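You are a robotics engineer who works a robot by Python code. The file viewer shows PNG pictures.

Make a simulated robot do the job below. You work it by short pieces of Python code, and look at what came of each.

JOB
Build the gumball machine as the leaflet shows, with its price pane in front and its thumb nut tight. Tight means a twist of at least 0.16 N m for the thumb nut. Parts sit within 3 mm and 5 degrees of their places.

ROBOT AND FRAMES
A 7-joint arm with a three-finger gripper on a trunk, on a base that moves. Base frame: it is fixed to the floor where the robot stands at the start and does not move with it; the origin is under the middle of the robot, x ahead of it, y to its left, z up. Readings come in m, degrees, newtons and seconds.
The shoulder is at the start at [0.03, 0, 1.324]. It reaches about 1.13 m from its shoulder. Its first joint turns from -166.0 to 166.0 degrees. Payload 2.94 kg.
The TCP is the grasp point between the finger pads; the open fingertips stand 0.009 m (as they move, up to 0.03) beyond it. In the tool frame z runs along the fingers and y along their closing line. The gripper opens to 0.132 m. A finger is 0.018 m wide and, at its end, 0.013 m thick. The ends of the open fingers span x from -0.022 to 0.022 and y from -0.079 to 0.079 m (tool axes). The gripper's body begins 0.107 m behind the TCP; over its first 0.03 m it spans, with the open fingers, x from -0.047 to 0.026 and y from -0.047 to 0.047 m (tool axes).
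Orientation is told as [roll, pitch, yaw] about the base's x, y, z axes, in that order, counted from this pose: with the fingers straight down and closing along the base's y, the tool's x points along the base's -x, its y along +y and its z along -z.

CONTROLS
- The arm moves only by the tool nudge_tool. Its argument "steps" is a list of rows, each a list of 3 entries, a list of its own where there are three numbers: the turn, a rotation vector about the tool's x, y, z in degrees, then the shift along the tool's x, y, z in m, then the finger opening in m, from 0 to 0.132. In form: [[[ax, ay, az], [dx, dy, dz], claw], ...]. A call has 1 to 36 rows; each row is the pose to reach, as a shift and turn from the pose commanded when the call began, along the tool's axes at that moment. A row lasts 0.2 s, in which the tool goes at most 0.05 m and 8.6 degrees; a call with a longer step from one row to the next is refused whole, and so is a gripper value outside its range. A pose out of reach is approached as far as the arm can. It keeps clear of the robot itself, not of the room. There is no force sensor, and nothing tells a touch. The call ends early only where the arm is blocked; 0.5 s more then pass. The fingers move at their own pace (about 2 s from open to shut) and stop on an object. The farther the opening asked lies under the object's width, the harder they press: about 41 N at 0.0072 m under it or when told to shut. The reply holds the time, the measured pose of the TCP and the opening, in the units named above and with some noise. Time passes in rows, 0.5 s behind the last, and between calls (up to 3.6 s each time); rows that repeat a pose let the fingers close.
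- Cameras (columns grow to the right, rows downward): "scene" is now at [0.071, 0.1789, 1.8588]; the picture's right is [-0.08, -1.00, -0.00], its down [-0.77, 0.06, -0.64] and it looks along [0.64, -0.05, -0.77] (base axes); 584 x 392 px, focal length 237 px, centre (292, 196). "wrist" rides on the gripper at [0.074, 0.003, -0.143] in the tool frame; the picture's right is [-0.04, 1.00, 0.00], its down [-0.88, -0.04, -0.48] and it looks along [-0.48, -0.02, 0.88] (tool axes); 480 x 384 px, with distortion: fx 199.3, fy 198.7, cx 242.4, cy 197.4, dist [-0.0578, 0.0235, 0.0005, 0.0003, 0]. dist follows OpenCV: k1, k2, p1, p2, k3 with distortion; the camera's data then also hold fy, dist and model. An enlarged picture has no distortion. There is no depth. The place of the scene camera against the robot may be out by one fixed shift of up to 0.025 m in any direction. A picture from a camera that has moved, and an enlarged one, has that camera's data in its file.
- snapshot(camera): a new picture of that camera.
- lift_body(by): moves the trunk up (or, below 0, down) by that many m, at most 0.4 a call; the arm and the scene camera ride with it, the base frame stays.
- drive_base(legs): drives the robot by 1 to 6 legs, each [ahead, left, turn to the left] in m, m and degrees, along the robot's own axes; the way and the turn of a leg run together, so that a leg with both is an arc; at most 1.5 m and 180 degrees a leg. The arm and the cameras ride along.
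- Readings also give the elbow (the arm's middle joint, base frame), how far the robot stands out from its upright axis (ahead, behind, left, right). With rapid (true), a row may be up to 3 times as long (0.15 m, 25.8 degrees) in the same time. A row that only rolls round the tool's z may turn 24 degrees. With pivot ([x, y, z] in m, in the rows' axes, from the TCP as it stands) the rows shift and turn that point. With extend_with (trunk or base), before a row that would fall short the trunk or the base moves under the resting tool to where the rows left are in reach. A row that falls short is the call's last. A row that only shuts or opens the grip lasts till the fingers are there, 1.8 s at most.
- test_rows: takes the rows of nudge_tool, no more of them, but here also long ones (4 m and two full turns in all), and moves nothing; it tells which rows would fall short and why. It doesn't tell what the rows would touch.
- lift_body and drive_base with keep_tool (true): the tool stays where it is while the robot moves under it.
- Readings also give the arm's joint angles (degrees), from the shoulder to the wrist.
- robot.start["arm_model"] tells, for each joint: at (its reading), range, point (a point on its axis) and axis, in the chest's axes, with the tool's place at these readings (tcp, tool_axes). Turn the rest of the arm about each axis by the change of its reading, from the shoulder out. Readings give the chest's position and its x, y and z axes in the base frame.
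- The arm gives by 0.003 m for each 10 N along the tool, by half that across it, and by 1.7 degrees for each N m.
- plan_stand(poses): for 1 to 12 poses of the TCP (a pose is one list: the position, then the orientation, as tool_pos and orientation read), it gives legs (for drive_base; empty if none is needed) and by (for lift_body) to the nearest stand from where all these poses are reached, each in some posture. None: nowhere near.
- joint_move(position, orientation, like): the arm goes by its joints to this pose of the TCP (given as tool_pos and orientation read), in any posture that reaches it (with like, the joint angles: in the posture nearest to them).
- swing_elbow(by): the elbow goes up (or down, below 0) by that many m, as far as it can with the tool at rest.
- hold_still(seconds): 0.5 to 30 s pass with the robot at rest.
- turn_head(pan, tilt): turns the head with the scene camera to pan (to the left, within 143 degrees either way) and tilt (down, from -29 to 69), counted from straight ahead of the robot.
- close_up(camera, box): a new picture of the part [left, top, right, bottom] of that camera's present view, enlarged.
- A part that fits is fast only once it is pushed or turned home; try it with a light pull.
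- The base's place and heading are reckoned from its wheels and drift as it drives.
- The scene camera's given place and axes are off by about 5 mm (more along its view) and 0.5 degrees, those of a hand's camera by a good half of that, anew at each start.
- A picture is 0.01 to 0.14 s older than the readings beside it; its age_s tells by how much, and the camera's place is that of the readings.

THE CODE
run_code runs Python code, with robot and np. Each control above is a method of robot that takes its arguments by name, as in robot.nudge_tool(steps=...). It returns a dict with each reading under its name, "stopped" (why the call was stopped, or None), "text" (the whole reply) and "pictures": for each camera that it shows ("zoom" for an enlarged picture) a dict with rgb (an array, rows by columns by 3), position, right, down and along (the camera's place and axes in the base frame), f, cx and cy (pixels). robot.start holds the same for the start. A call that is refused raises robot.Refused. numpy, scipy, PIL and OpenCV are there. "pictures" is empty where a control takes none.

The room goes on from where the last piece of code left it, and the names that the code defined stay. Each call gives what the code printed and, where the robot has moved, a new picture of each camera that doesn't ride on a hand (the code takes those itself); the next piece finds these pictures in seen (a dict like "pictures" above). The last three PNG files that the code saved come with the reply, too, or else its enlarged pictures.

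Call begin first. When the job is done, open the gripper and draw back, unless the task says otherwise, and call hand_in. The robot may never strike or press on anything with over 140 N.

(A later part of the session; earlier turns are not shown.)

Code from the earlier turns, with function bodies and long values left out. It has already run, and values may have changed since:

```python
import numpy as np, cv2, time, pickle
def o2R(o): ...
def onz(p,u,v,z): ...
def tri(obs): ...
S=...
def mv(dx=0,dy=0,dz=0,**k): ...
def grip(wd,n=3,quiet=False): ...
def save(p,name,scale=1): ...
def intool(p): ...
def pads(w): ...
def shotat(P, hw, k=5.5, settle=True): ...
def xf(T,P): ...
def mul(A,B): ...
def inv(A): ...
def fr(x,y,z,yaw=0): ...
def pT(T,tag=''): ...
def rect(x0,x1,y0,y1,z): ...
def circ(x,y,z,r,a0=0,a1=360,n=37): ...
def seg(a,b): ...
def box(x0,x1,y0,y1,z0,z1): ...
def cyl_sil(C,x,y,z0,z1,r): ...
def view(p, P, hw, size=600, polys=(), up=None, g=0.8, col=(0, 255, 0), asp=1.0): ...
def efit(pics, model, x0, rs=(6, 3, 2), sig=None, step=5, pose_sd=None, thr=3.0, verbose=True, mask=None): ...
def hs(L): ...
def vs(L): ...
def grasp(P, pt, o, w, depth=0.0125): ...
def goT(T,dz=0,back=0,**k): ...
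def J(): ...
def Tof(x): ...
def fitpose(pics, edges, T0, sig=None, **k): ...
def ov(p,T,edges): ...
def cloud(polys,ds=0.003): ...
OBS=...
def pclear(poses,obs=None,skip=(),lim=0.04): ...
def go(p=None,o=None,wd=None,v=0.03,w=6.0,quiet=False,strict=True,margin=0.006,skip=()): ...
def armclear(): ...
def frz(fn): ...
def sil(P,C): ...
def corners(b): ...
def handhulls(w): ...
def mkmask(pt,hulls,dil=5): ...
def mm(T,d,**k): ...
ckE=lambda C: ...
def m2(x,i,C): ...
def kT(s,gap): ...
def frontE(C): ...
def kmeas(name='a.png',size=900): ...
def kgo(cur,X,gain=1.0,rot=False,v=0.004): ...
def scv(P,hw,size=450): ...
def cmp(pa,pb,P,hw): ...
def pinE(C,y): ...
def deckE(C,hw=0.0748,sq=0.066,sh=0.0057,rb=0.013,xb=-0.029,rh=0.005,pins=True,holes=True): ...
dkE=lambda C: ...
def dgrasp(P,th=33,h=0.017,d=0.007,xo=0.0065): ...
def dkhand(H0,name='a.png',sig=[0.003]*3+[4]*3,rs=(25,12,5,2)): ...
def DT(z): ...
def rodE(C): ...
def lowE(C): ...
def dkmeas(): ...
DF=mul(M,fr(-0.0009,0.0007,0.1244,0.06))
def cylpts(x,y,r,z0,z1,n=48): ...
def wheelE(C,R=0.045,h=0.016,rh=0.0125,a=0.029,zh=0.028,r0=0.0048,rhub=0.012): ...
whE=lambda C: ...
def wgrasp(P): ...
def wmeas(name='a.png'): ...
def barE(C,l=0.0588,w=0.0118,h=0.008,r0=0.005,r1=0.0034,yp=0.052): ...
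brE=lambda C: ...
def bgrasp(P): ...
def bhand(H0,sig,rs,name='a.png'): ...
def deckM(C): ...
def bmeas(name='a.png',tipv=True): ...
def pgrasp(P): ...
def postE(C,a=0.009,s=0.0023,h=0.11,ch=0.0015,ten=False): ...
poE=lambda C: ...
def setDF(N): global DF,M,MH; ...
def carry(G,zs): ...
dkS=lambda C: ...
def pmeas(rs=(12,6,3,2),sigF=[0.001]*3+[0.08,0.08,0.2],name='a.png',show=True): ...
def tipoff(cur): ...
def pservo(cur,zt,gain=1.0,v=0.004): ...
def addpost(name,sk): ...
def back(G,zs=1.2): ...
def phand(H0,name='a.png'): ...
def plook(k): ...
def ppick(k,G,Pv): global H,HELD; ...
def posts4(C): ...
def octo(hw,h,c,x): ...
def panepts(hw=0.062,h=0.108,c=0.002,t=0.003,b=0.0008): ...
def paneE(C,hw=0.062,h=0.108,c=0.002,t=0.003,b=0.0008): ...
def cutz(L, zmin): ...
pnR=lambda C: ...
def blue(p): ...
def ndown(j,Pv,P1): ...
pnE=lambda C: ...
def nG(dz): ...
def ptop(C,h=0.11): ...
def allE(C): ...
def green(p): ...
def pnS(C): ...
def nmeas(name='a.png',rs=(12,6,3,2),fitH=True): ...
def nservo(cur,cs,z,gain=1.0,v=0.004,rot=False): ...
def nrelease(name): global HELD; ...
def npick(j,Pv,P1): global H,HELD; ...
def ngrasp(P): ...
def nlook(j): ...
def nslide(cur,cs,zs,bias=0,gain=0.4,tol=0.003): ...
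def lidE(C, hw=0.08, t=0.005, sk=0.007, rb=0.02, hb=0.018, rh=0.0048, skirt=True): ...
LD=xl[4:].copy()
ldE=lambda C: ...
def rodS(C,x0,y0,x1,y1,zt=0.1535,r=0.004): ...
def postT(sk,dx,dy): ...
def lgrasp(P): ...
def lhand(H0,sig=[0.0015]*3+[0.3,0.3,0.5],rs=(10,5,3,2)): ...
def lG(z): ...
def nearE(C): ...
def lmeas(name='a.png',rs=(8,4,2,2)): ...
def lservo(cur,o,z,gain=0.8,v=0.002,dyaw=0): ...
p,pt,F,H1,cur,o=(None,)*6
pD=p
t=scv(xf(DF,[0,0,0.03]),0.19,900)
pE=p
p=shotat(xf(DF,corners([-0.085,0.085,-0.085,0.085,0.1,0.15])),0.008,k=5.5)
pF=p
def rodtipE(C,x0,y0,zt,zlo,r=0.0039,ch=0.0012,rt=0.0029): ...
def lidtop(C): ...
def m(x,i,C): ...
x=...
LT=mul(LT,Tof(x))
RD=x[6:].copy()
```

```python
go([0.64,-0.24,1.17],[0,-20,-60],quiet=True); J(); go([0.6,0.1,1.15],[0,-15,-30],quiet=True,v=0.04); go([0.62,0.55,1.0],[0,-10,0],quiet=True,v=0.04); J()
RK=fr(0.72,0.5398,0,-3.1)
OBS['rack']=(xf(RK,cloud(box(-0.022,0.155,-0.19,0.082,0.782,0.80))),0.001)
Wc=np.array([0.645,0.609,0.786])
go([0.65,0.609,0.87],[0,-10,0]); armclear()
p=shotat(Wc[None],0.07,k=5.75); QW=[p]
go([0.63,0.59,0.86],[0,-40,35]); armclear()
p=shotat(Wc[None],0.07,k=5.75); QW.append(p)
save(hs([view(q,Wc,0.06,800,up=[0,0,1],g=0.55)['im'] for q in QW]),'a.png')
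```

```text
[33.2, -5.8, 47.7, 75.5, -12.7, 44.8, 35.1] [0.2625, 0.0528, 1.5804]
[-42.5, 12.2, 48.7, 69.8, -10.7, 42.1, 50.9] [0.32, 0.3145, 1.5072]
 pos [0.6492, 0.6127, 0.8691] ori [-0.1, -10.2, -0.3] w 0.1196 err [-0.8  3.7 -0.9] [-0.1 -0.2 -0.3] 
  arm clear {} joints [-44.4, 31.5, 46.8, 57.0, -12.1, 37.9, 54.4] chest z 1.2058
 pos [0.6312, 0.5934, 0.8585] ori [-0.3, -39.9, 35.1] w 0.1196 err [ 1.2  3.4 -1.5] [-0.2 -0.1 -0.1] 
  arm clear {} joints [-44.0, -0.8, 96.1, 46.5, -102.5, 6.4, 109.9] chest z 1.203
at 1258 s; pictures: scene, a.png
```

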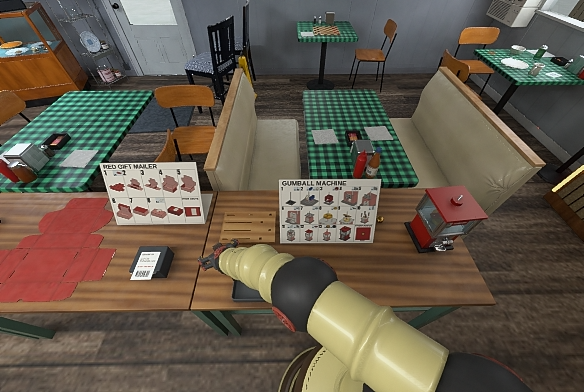

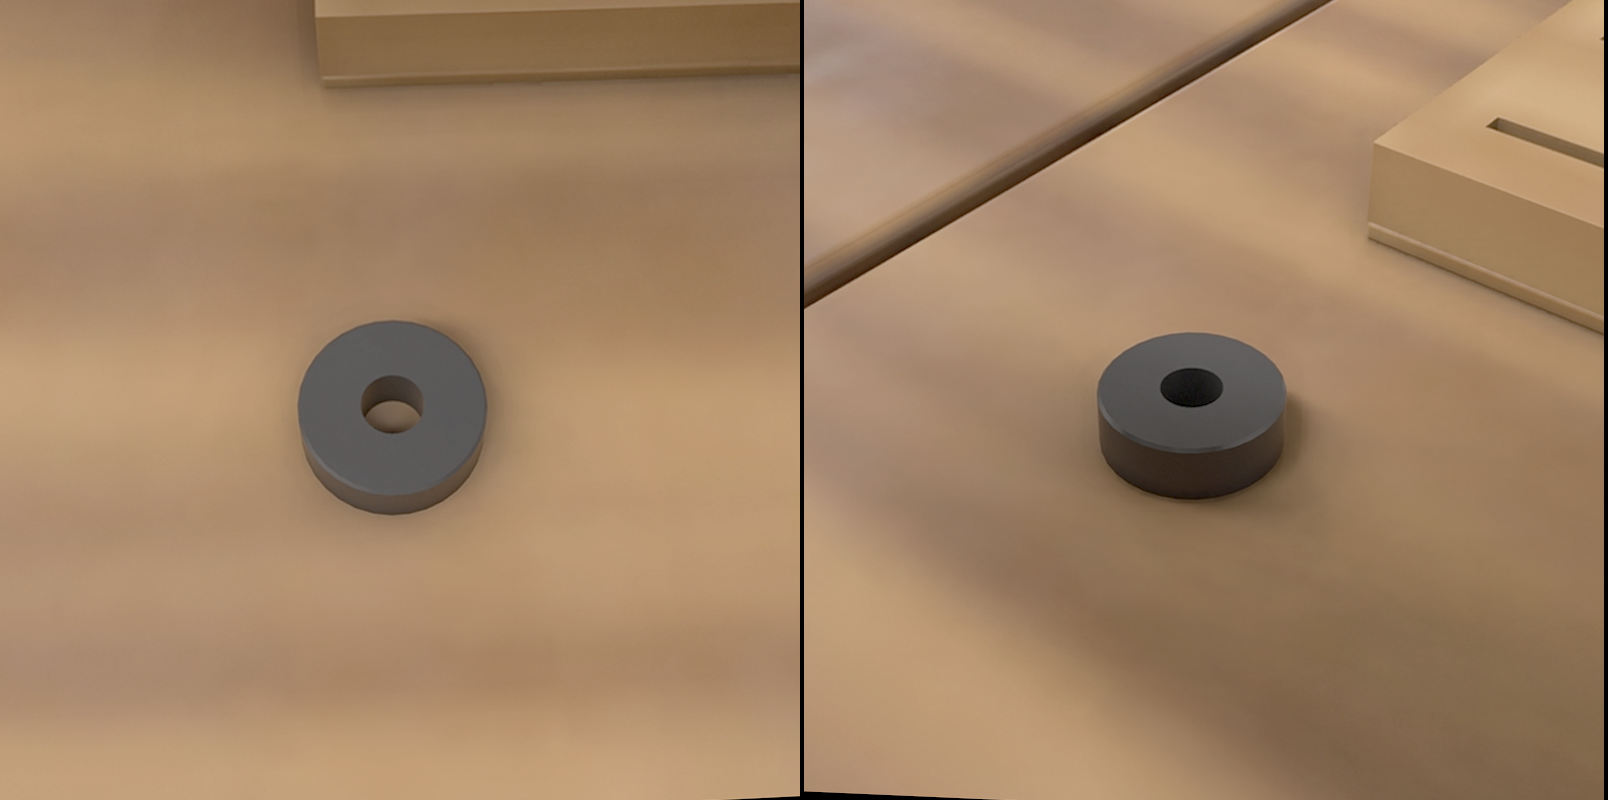

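```python
go([0.64,0.6,0.88],[0,-15,10],w=4); J()
def washE(C,R=0.014,h=0.01,r=0.0046):
    # origin: centre of the top face
    return [sil(np.vstack([cylpts(0,0,R,-h+0.0004,-0.0004),cylpts(0,0,R-0.0004,-h,0)]),C),circ(0,0,0,r,n=19)]
def m(x,i,C):
    T=fr(*x[:3]); Cl=frz(lambda: xf(inv(T),C)); return [xf(T,e) for e in washE(Cl,*x[3:])]
qa,qb=[view(q,Wc,0.06,800,up=[0,0,1]) for q in QW]
c,e=tri([(qa,392,404),(qb,388,387)]); print(c,e)
x=efit(QW,m,np.r_[c,0.014,0.01,0.0046],rs=(8,4,2),sig=[0.003]*3+[0.002]*3,pose_sd=0.0006,step=3)
print(np.round(x*1000,2),np.round(efit.sd*1000,2))
WD=x[3:].copy(); WF=fr(*x[:3]); waE=lambda C: washE(C,*WD)
save(hs([view(c,x[:3],0.03,600,up=[0,0,1],polys=m(x,0,c['position']),g=0.55)['im'] for c in efit.cams]),'a.png')
```

```text
pos [0.6406, 0.6033, 0.8792] ori [-0.3, -15.0, 9.9] w 0.1196 err [ 0.6  3.3 -0.8] [-0.3 -0.1 -0.2] 
[-45.1, 47.3, 5.8, 94.0, -24.1, 22.2, 57.5] [0.3849, 0.4002, 1.4644]
[0.6434 0.6102 0.7888] [0.0002 0.0002]
  fit: inliers ['191/192', '180/185'] med [0.1, 0.16]
  cam shifts mm [[0.12, -0.06, 0.01], [-0.12, 0.06, -0.01]]
[643.32 610.21 788.87  14.04   9.93   4.72] [0.78 0.52 1.09 0.09 0.15 0.06]
at 1260 s; pictures: scene, a.png
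```

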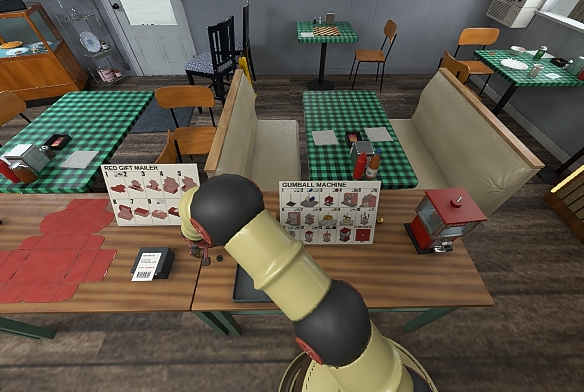

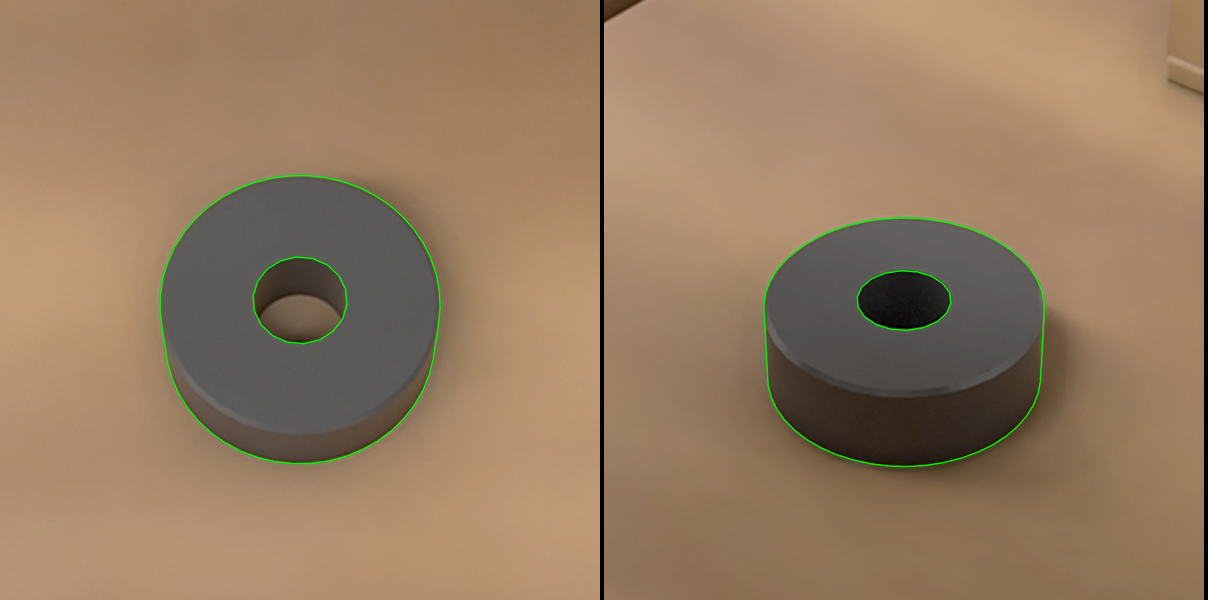

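```python
def wgr(P): return grasp(P,[0,0,-0.0082],[0,0,0],0.028,depth=0.0)
G=wgr(WF); grip(0.046,5); goT(G,dz=0.03); J()
p=shotat(WF[0][None],0.04,k=5.75); QW.append(p)
goT(G,dz=0.008,v=0.008,margin=0.002)
p=shotat(WF[0][None],0.04,k=5.75); QW.append(p)
x=efit(QW,m,np.r_[WF[0],WD],rs=(14,8,4,2),sig=[0.003]*3+[0.002]*3,pose_sd=0.0006,step=3); print(np.round(x*1000,2),np.round(efit.sd*1000,2))
WF=fr(*x[:3]); WD=np.array([0.014,0.01,0.0047])
def whand(H0,sig=[0.001,0.001,0.0007,0.05,0.05,0.01],rs=(10,5,3,2)):
    p=shotat(xf(mul((S.p,S.R),H0),[[0,0,0]]),0.035,k=5.75); pt=intool(p)
    return p,pt,fitpose([pt],waE,H0,sig=sig,rs=rs,step=3,mask=mkmask(pt,handhulls(S.r['width']),2))
p,pt,H1=whand(mul(inv(p['T']),WF))
Hwant=inv(wgr(fr(0,0,0)))
d=xf(inv(H1),Hwant[0]); print('hand offset mm',np.round(d*1000,2))
save(view(pt,H1[0],0.045,800,polys=ov(pt,H1,waE)+pads(S.r['width']),g=0.6)['im'],'a.png')
```

```text
pos [0.6407, 0.6033, 0.8792] ori [0.1, -14.9, 9.8] w 0.0459 err [ 0.7  3.3 -0.8] [ 0.1  0.1 -0.2] 
 pos [0.6443, 0.615, 0.8379] ori [-0.2, -0.1, 0.0] w 0.0459 err [ 1.   4.8 -2.4] [-0.2 -0.1 -0. ] 
[-42.1, 57.9, 2.0, 81.4, -0.4, 38.4, 43.1] [0.4237, 0.412, 1.4086]
 pos [0.6449, 0.6135, 0.8166] ori [-0.2, -0.2, 0.0] w 0.0459 err [ 1.6  3.3 -1.7] [-0.2 -0.2 -0. ] 
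  fit: inliers ['192/192', '181/186', '199/202', '201/211'] med [0.09, 0.16, 0.12, 0.13]
  cam shifts mm [[0.24, -0.23, 0.06], [0.03, -0.06, 0.05], [-0.12, 0.14, -0.08], [-0.15, 0.17, -0.03]]
[643.42 610.03 789.    14.03   9.93   4.72] [0.54 0.33 0.94 0.08 0.13 0.04]
  fit: inliers ['202/211'] med [0.14]
  delta mm [ 0.06 -0.14  0.34] deg [0. 0. 0.] sd [0.12 0.04 0.3  0.05 0.05 0.01]
hand offset mm [1.2  3.64 6.2 ]
at 1267 s; pictures: scene, a.png
```

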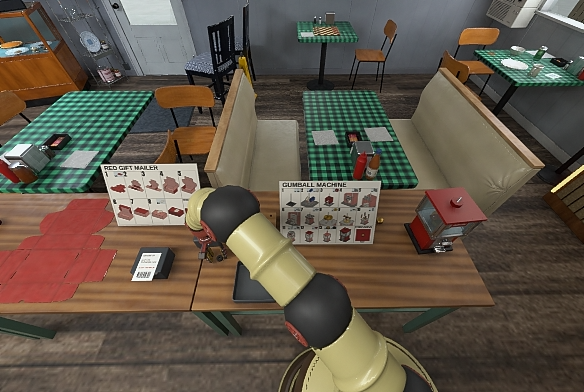

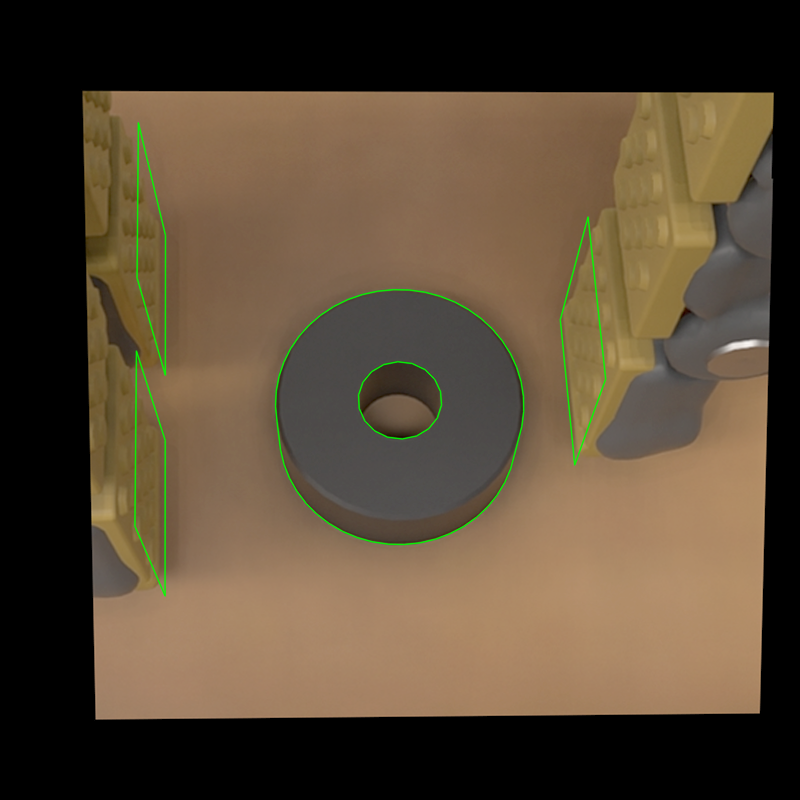

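```python
for it in range(3):
    mm(WF,-(d*1000-[0,0,0.3])*0.9,quiet=True)
    p,pt,H1=whand(mul(inv((np.array(S.r['tool_pos']),o2R(S.r['orientation']))),WF))
    d=xf(inv(H1),Hwant[0]); print('hand offset mm',np.round(d*1000,2))
    if np.abs(d-[0,0,0.0003]).max()<0.0007: break
assert np.abs(d).max()<0.0014
grip(0.034,2,quiet=True); grip(0.019,4)
mv(dz=0.015,v=0.004,margin=0.001)
p,pt,H=whand(H1,sig=[0.001,0.001,0.001,2,2,0.01]); pT(mul(p['T'],H),'washer in world')
save(view(pt,H[0],0.035,800,polys=ov(pt,H,waE),g=0.6)['im'],'a.png')
```

```text
fit: inliers ['201/212'] med [0.17]
  delta mm [ 0.63 -1.04  0.86] deg [ 0.  0. -0.] sd [0.12 0.04 0.29 0.05 0.05 0.01]
hand offset mm [-0.47  0.54  0.26]
 pos [0.6437, 0.6101, 0.8113] ori [-0.2, 0.0, 0.0] w 0.0263 err [ 1.5  3.2 -1.6] [-0.2  0.  -0. ] 
 pos [0.6441, 0.6097, 0.8279] ori [-0.2, -0.1, 0.0] w 0.0263 err [ 1.9  2.8 -0. ] [-0.2 -0.1 -0. ] 
  fit: inliers ['149/212'] med [0.22]
  delta mm [0.09 1.35 0.07] deg [ 0.17 -0.04  0.  ] sd [0.16 0.08 0.37 0.81 0.72 0.01]
washer in world [643.79 610.67 805.22] [0.19 0.16 0.02]
at 1274 s; pictures: scene, a.png
```

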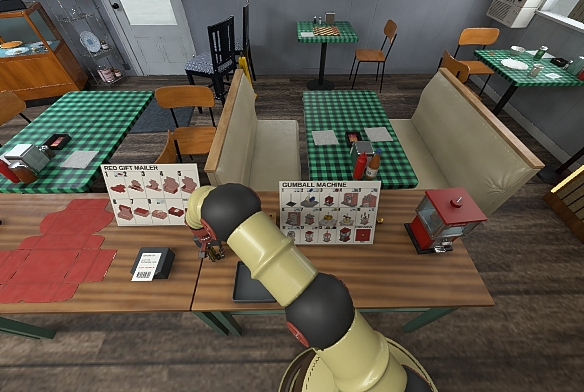

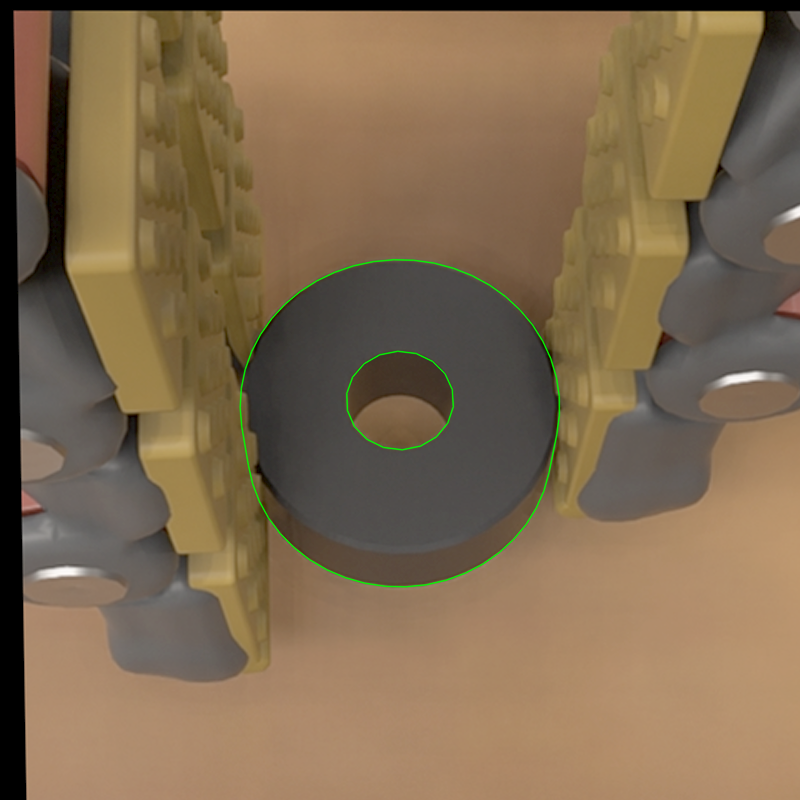

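```python
HELD=(H,[-0.014,0.014,-0.014,0.014,-0.01,0.0])
RF=mul(LT,fr(RD[0],RD[1],RD[2]))    # rod tip frame
OBS['rod']=(xf(RF,cloud([seg([0,0,-0.2],[0,0,-0.004])])),0.004)
def wG(z): return mul(mul(RF,fr(0,0,z+0.01)),inv(H))
mv(dz=0.1,v=0.02,quiet=True); go([0.6,0.55,1.1],quiet=True); go([0.6,0.1,1.18],quiet=True,v=0.04); G=wG(0.025); go([G[0][0],G[0][1],1.18],G[1],quiet=True,v=0.04); goT(G,v=0.015); armclear()
def topmeas(E,hulls,sigH,name='a.png',zb=-0.01,rsH=(6,3,2),tilt=0.15):
    p=shotat(xf(LT,corners([-0.08,0.08,-0.08,0.08,0,0.03])),0.006,k=5.75); pt=intool(p); F0=mul(inv(p['T']),LT)
    H1=fitpose([pt],E,H,sig=sigH,rs=rsH,step=3,thr=2,mask=mkmask(pt,handhulls(S.r['width']),2))
    F=fitpose([pt],lambda C: lidtop(C)[:2],F0,sig=[0.001]*3+[tilt,tilt,0.3],rs=(12,6,3,2),thr=2,mask=mkmask(pt,handhulls(S.r['width'])+[xf(H1,h_) for h_ in hulls],4))
    R_=mul(F,fr(*RD[:3])); cur=mul(inv(R_),H1); o=xf(cur,[0,0,zb])*1000
    print('   mouth vs rod tip mm',np.round(o,2),'axis tilt',np.round(np.degrees(cur[1][:2,2]),2),'err',np.round((np.array(S.r['tool_pos'])-S.p)*1000,1))
    pl=ov(pt,F,lambda C: lidtop(C)[:2]+rodtipE(C,RD[0],RD[1],RD[2],0.018))+ov(pt,H1,E)
    if name: save(hs([view(pt,xf(F,[0,0,0]),0.125,700,polys=pl)['im'],view(pt,xf(F,[0,0,0.035]),0.032,700,polys=pl,g=0.6)['im']]),name)
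    return p,pt,F,H1,cur,o
wm=lambda: topmeas(waE,[cylpts(0,0,0.014,-0.01,0)],[0.0004]*3+[0.4,0.4,0.01])
p,pt,F,H1,cur,o=wm()
```

```text
pos [0.6824, -0.3373, 1.1338] ori [-0.4, -0.3, 2.7] w 0.0263 err [0.4 4.2 1.8] [-0.  -0.1 -0. ] 
  arm clear {} joints [41.3, 40.3, 0.7, 71.6, 0.0, 66.6, -43.4] chest z 1.2136
  fit: inliers ['141/212'] med [0.33]
  delta mm [ 0.05  0.07 -0.1 ] deg [ 0.   -0.02 -0.  ] sd [0.12 0.06 0.28 0.37 0.36 0.01]
  fit: inliers ['477/714'] med [0.2]
  delta mm [-0.17 -0.57  0.38] deg [ 0.04  0.07 -0.04] sd [0.03 0.05 0.08 0.11 0.08 0.03]
   mouth vs rod tip mm [ 0.26  4.49 26.21] axis tilt [-0.13  0.08] err [0.2 4.2 1.9]
at 1287 s; pictures: scene, a.png
```

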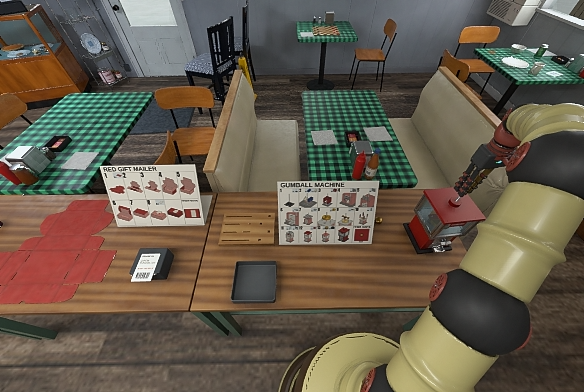

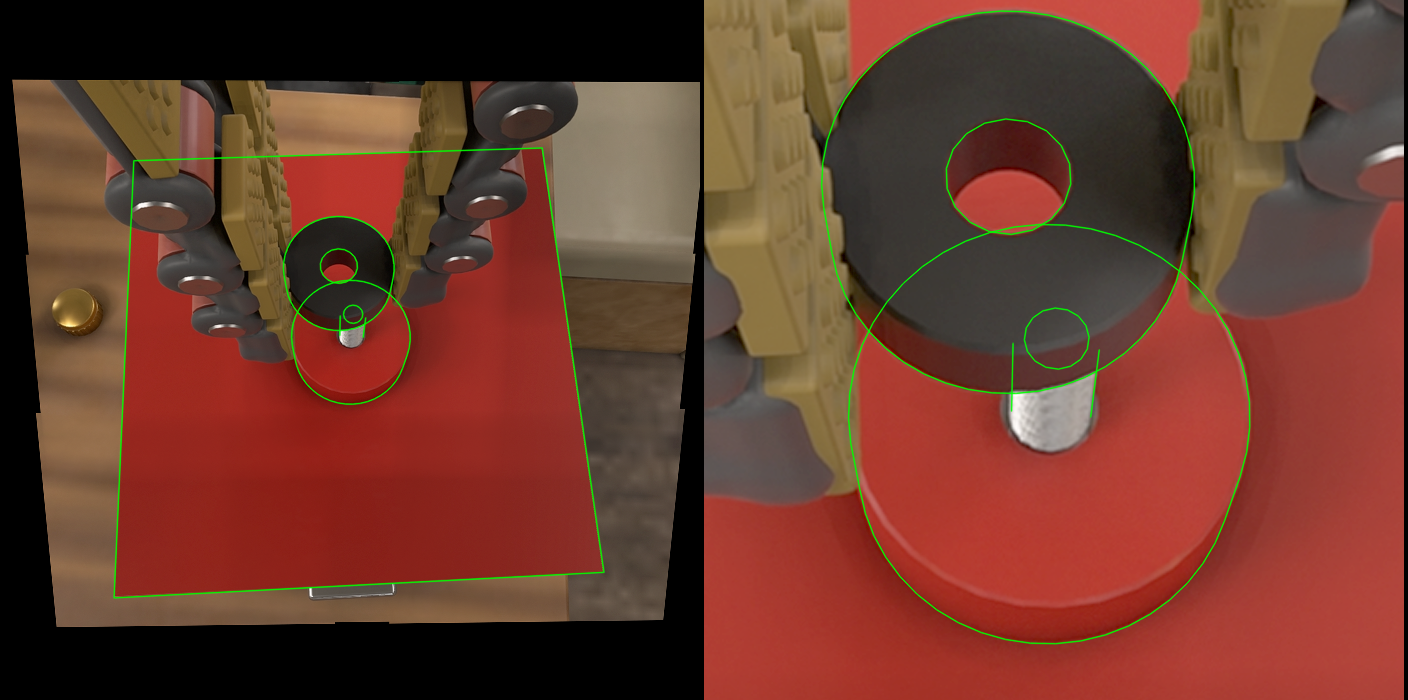

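```python
def tservo(o,z,gain=0.85,v=0.003): mm(LT,[-o[0]*gain,-o[1]*gain,z-o[2]],v=v,quiet=True)
tservo(o,8,gain=0.95,v=0.006); p,pt,F,H1,cur,o=wm()
tservo(o,3.5); p,pt,F,H1,cur,o=wm()
if np.abs(o[:2]).max()>0.5: tservo(o,2.5,gain=0.65); p,pt,F,H1,cur,o=wm()
```

```text
fit: inliers ['140/212'] med [0.29]
  delta mm [ 0.03  0.08 -0.05] deg [-0.    0.03 -0.  ] sd [0.12 0.06 0.28 0.37 0.36 0.01]
  fit: inliers ['501/760'] med [0.21]
  delta mm [ 0.86 -0.35 -0.09] deg [ 0.05  0.06 -0.08] sd [0.02 0.06 0.07 0.11 0.07 0.02]
   mouth vs rod tip mm [-0.35  0.18  7.59] axis tilt [-0.13  0.06] err [1.1 3.8 1.2]
  fit: inliers ['139/212'] med [0.29]
  delta mm [ 0.05  0.07 -0.09] deg [ 0.02  0.02 -0.  ] sd [0.12 0.06 0.28 0.37 0.36 0.01]
  fit: inliers ['489/770'] med [0.22]
  delta mm [ 0.26 -0.87 -1.15] deg [ 0.04  0.08 -0.01] sd [0.02 0.06 0.07 0.11 0.07 0.02]
   mouth vs rod tip mm [ 0.27 -0.1   3.89] axis tilt [-0.15  0.07] err [ 0.2  3.3 -0. ]
at 1290 s; pictures: scene, a.png
```

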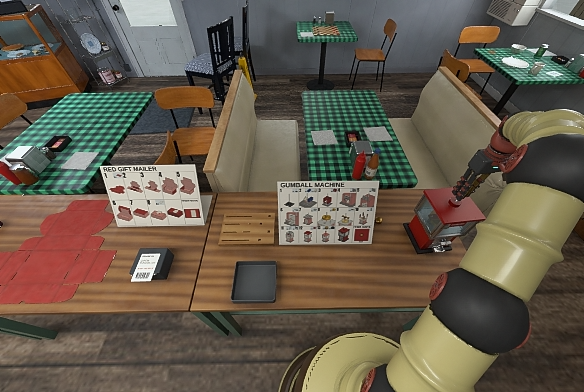

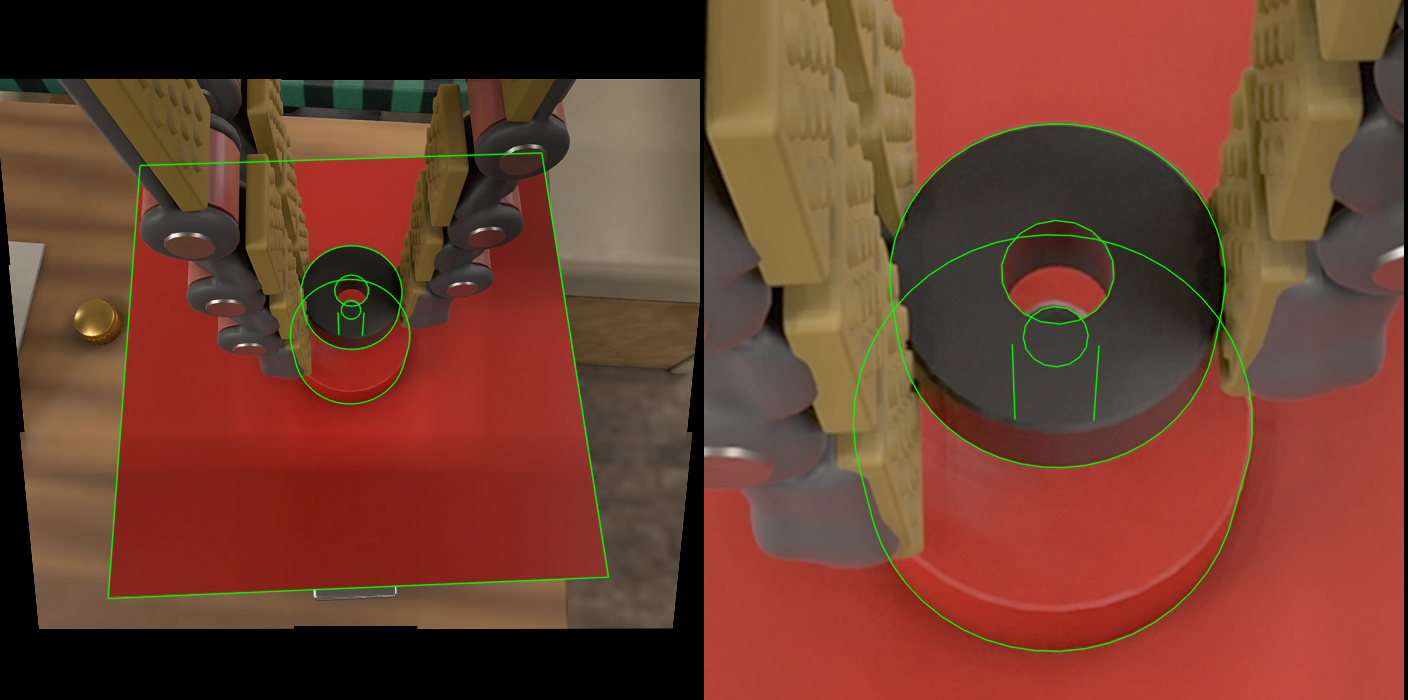

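```python
for z in (-4,-13,-21.2):
    tservo(o,z,gain=0.6,v=0.0025); p,pt,F,H1,cur,o=wm()
    if abs(o[2]-z)>2 or np.linalg.norm(H1[0]-H[0])>0.001: print('halt'); break
```

```text
fit: inliers ['125/212'] med [0.24]
  delta mm [ 0.13  0.02 -0.18] deg [ 0.09  0.03 -0.  ] sd [0.12 0.06 0.28 0.37 0.36 0.01]
  fit: inliers ['505/794'] med [0.22]
  delta mm [-0.73  0.66 -0.59] deg [ 0.04  0.03 -0.13] sd [0.02 0.07 0.07 0.12 0.07 0.02]
   mouth vs rod tip mm [ 0.54 -0.99 -4.18] axis tilt [-0.05 -0.07] err [-0.2  3.9  0.5]
  fit: inliers ['123/212'] med [0.35]
  delta mm [ 0.07  0.04 -0.03] deg [-0.04  0.1   0.  ] sd [0.12 0.07 0.29 0.37 0.36 0.01]
  fit: inliers ['502/818'] med [0.22]
  delta mm [ 0.13 -1.28 -0.33] deg [-0.01 -0.   -0.08] sd [0.02 0.07 0.06 0.12 0.06 0.02]
   mouth vs rod tip mm [ -0.06   0.27 -12.65] axis tilt [0.02 0.1 ] err [0.1 3.3 1.5]
  fit: inliers ['106/212'] med [0.47]
  delta mm [ 0.04  0.03 -0.18] deg [-0.04  0.07  0.  ] sd [0.13 0.07 0.31 0.37 0.38 0.01]
  fit: inliers ['511/863'] med [0.22]
  delta mm [-0.36 -0.07 -1.08] deg [ 0.01  0.07 -0.06] sd [0.02 0.08 0.06 0.12 0.06 0.02]
   mouth vs rod tip mm [ -0.27  -0.29 -21.11] axis tilt [-0.05 -0.01] err [0.7 3.4 0.9]
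at 1296 s; pictures: scene, a.png
```

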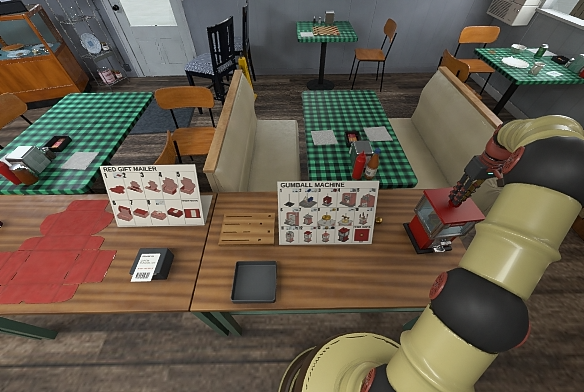

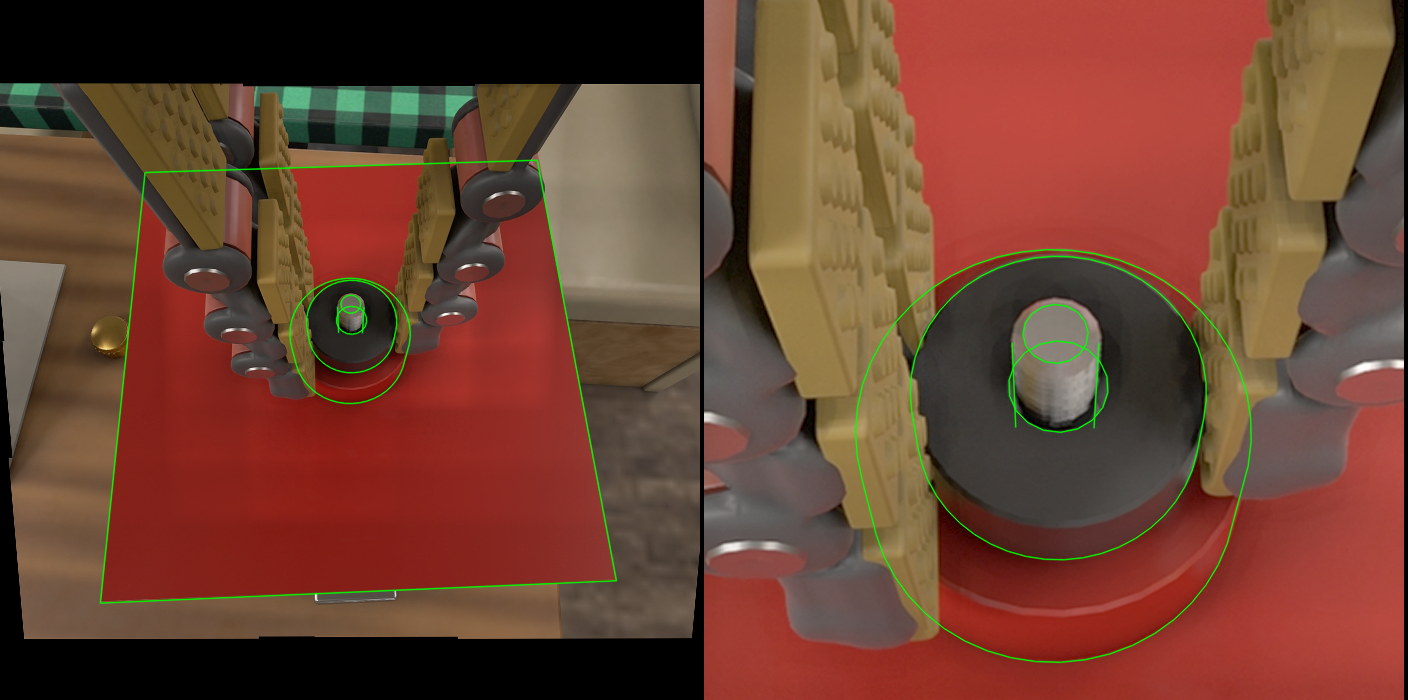

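```python
tservo(o,-22.6,gain=0.3,v=0.002); p,pt,F,H1,cur,o=wm()
grip(0.046,5); HELD=None
OBS['m_wash']=(xf(RF,cloud([circ(0,0,-0.0122,0.014)])),0.0)
mv(dz=0.045,v=0.01,margin=0.001); grip(0.11,4)
p=shotat(xf(LT,[[0,0,0.02]]),0.05,k=5.75)
a=view(p,xf(LT,[0,0,0.025]),0.035,600,g=0.6)['im']
Nc=np.array([0.785,-0.153,0.79])
lf=OBS['leaf'][0]; print(lf[lf[:,1]<-0.07][::12].round(3).tolist())
go([0.70,-0.17,1.14],[0,-5,0],quiet=True); grip(0.07,3)
go([0.73,-0.165,0.98],[0,-5,0]); armclear(); pclear([(S.p,S.R,0.07)],lim=0.06)
p=shotat(Nc[None],0.12,k=5.75); QN=[p]
save(hs([a,view(p,Nc,0.11,900,up=[0,0,1],g=0.7)['im']]),'a.png')
```

```text
fit: inliers ['109/212'] med [0.49]
  delta mm [ 0.06  0.04 -0.24] deg [-0.01  0.08 -0.  ] sd [0.13 0.07 0.31 0.37 0.37 0.01]
  fit: inliers ['557/876'] med [0.23]
  delta mm [-0.   -0.79  0.05] deg [-0.04 -0.04 -0.07] sd [0.02 0.07 0.05 0.12 0.05 0.02]
   mouth vs rod tip mm [ -0.23  -0.33 -23.27] axis tilt [-0.12 -0.03] err [0.8 3.1 1. ]
 pos [0.683, -0.3425, 1.0839] ori [-0.3, -0.3, 2.7] w 0.0459 err [1.1 2.9 0.9] [ 0.1 -0.1 -0. ] 
 pos [0.6825, -0.3412, 1.1293] ori [-0.3, -0.3, 2.7] w 0.0459 err [0.6 4.2 1.3] [ 0.1 -0.1 -0. ] 
 pos [0.6825, -0.3409, 1.129] ori [-0.3, -0.1, 2.7] w 0.1098 err [0.6 4.5 1. ] [ 0.   0.1 -0. ] 
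[[0.814, -0.073, 1.045], [0.793, -0.087, 1.01], [0.763, -0.085, 0.958], [0.733, -0.083, 0.906], [0.703, -0.08, 0.854], [0.673, -0.078, 0.802], [0.762, -0.085, 0.956]]
 pos [0.7008, -0.1659, 1.1406] ori [0.2, -5.3, 0.1] w 0.0704 err [0.8 4.1 0.6] [ 0.2 -0.3  0.1] 
 pos [0.7308, -0.1633, 0.9795] ori [0.2, -5.3, 0.1] w 0.0704 err [ 0.8  1.7 -0.5] [ 0.2 -0.3  0.1] 
  arm clear {} joints [28.3, 35.6, 13.3, 86.6, 4.1, 39.6, -30.8] chest z 1.2196
  clear {'leaf': (np.float64(28.4), 'fing', 0), 'deck': (np.float64(57.9), 'fing', 0), 'm_p3': (np.float64(41.9), 'fing', 0), 'm_g1': (np.float64(56.1), 'fing', 0), 'm_g3': (np.float64(48.8), 'fing', 0), 'm_lid': (np.float64(36.4), 'fing', 0)}
at 1309 s; pictures: scene, a.png
```

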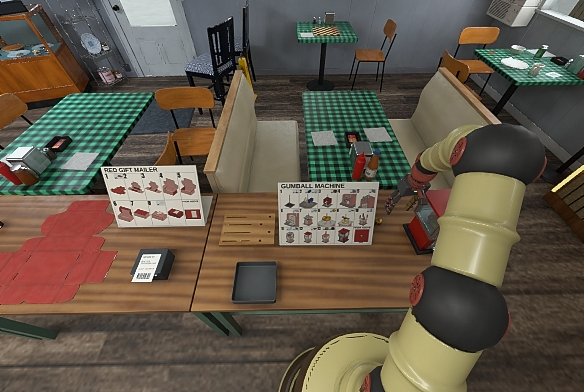

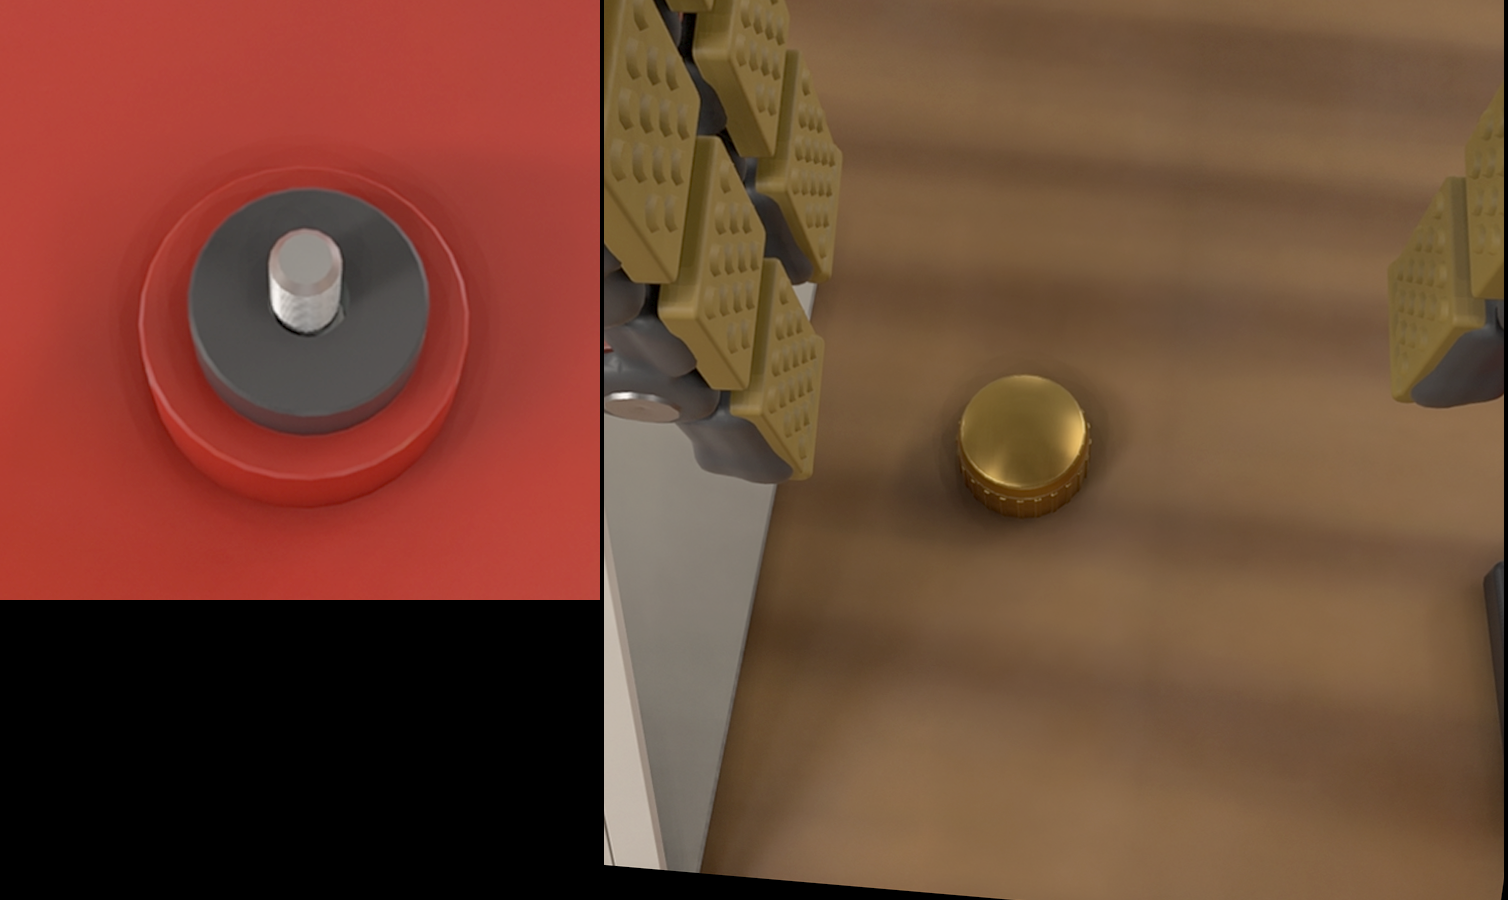

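```python
q=view(QN[0],Nc,0.11,900,up=[0,0,1]); Nc=onz(q,420,432,0.801); print(Nc)
go([0.70,-0.16,0.95],[0,-12,-50],quiet=True); J()
go([0.715,-0.13,0.87],[0,-32,-62],w=4); armclear(); pclear([(S.p,S.R,0.07)],lim=0.06)
p=shotat(Nc[None],0.06,k=5.75); QN.append(p)
save(hs([view(q,Nc-[0,0,0.008],0.035,700,up=[0,0,1],g=0.6)['im'] for q in QN]),'a.png')
```

```text
[ 0.7846 -0.146   0.801 ]
[25.9, 30.1, 19.5, 94.5, -11.4, 25.0, 34.8] [0.4095, 0.0052, 1.5273]
Traceback (most recent call last):
  File "code209", line 3, in <module>
    go([0.715,-0.13,0.87],[0,-32,-62],w=4); armclear(); pclear([(S.p,S.R,0.07)],lim=0.06)
    ~~^^^^^^^^^^^^^^^^^^^^^^^^^^^^^^^^^^^^
Near: {'leaf': (np.float64(-0.009158346076613673), 'fing', 9)}
at 1312 s; pictures: scene
```

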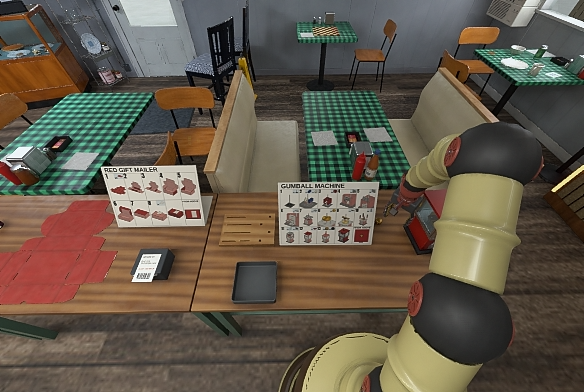

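```python
for pp,oo in (([0.69,-0.165,0.87],[0,-30,-40]),([0.70,-0.17,0.88],[0,-28,-35]),([0.68,-0.16,0.86],[0,-32,-35])):
    pclear([(np.array(pp),o2R(oo),0.07)],lim=0.05)
go([0.69,-0.168,0.875],[0,-26,-45],w=3); armclear()
p=shotat(Nc[None],0.06,k=5.75); QN.append(p)
save(hs([view(q,Nc-[0,0,0.008],0.035,700,up=[0,0,1],g=0.6)['im'] for q in QN]),'a.png')
```

```text
clear {'leaf': (np.float64(23.6), 'fing', 0)}
  clear {'leaf': (np.float64(27.5), 'fing', 0), 'deck': (np.float64(50.0), 'fing', 0)}
  clear {'leaf': (np.float64(21.5), 'fing', 0)}
 pos [0.689, -0.1644, 0.8765] ori [-0.1, -25.9, -45.0] w 0.0704 err [-1.   3.6  1.5] [ 0.   0.1 -0. ] 
  arm clear {} joints [25.4, 15.0, 58.5, 77.3, -62.8, 9.8, 80.8] chest z 1.22
at 1314 s; pictures: scene, a.png
```

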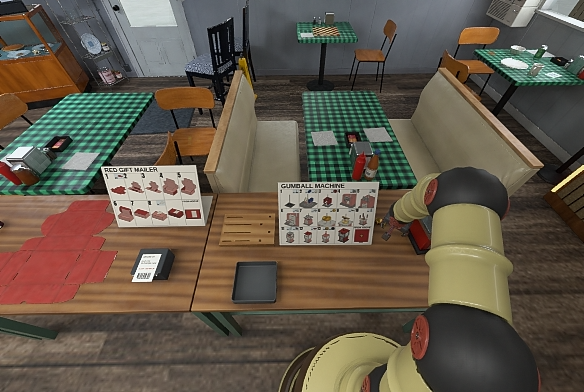

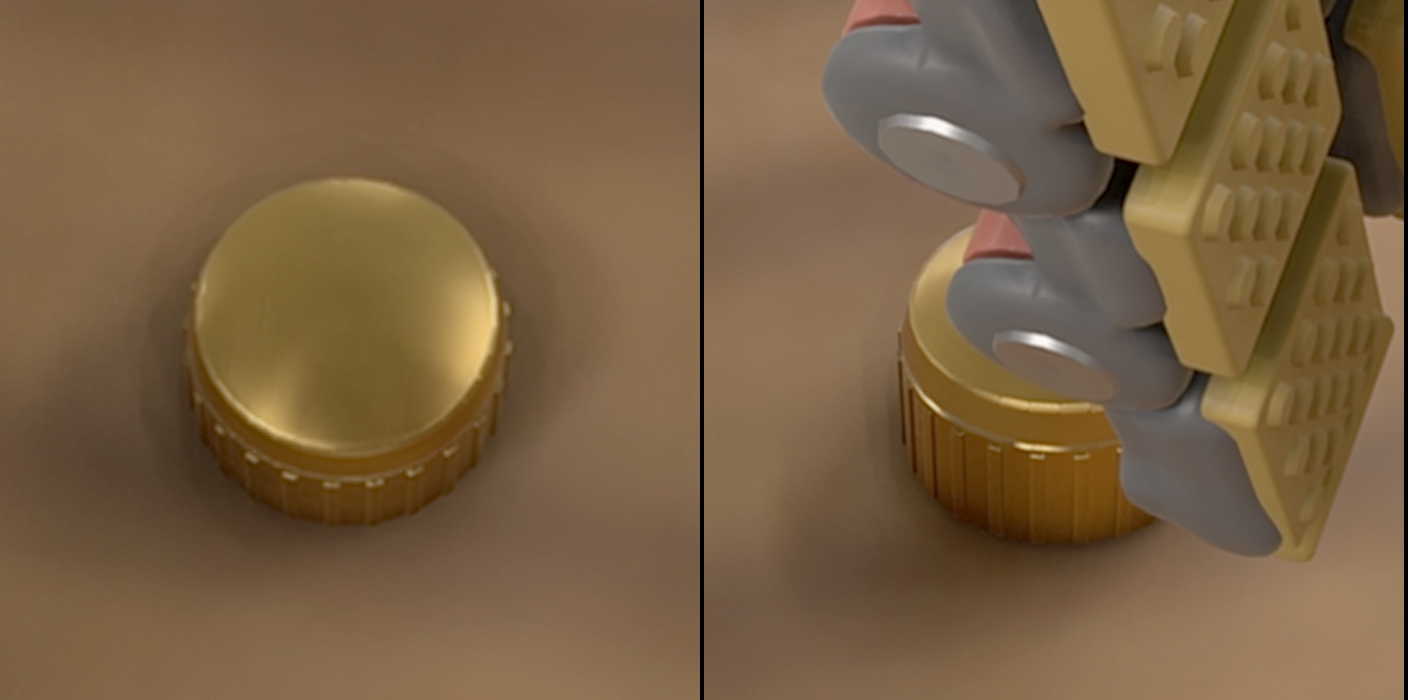

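```python
grip(0.012,6)
p=shotat(Nc[None],0.06,k=5.75); QN[1]=p
def nutE(C,R=0.0155,h=0.022,rb=0.0158,hc=0.006,b=0.001):
    # origin: centre of the bottom face
    P=np.vstack([cylpts(0,0,rb,0.0004,h-hc-0.0005),cylpts(0,0,R,h-hc,h-b),cylpts(0,0,R-b,h-b,h)])
    a=np.degrees(np.arctan2(C[1],C[0])); a=frz(lambda:a)
    return [sil(P,C)]
def m(x,i,C):
    T=fr(*x[:3]); Cl=frz(lambda: xf(inv(T),C)); return [xf(T,e) for e in nutE(Cl,*x[3:])]
x=efit(QN,m,np.r_[0.7846,-0.146,0.781,0.0152,0.021,0.0158],rs=(14,8,4,2),sig=[0.003,0.003,0.001,0.001,0.003,0.001],pose_sd=0.0006,step=3,thr=2)
print(np.round(x*1000,2),np.round(efit.sd*1000,2))
save(vs([hs([view(c,Nc-[0,0,0.008],0.03,600,up=[0,0,1],g=0.6,polys=pl)['im'] for pl in([],m(x,0,c['position']))]) for c in efit.cams]),'a.png')
```

```text
pos [0.6886, -0.1649, 0.8763] ori [0.2, -25.8, -45.1] w 0.012 err [-1.4  3.1  1.3] [ 0.3  0.  -0. ] 
  fit: inliers ['88/110', '100/149'] med [0.34, 0.44]
  cam shifts mm [[-0.6, -0.27, -0.24], [0.59, 0.27, 0.45]]
[ 784.77 -145.91  780.43   14.85   20.25   15.65] [0.73 0.48 0.84 0.22 0.34 0.1 ]
at 1317 s; pictures: scene, a.png
```

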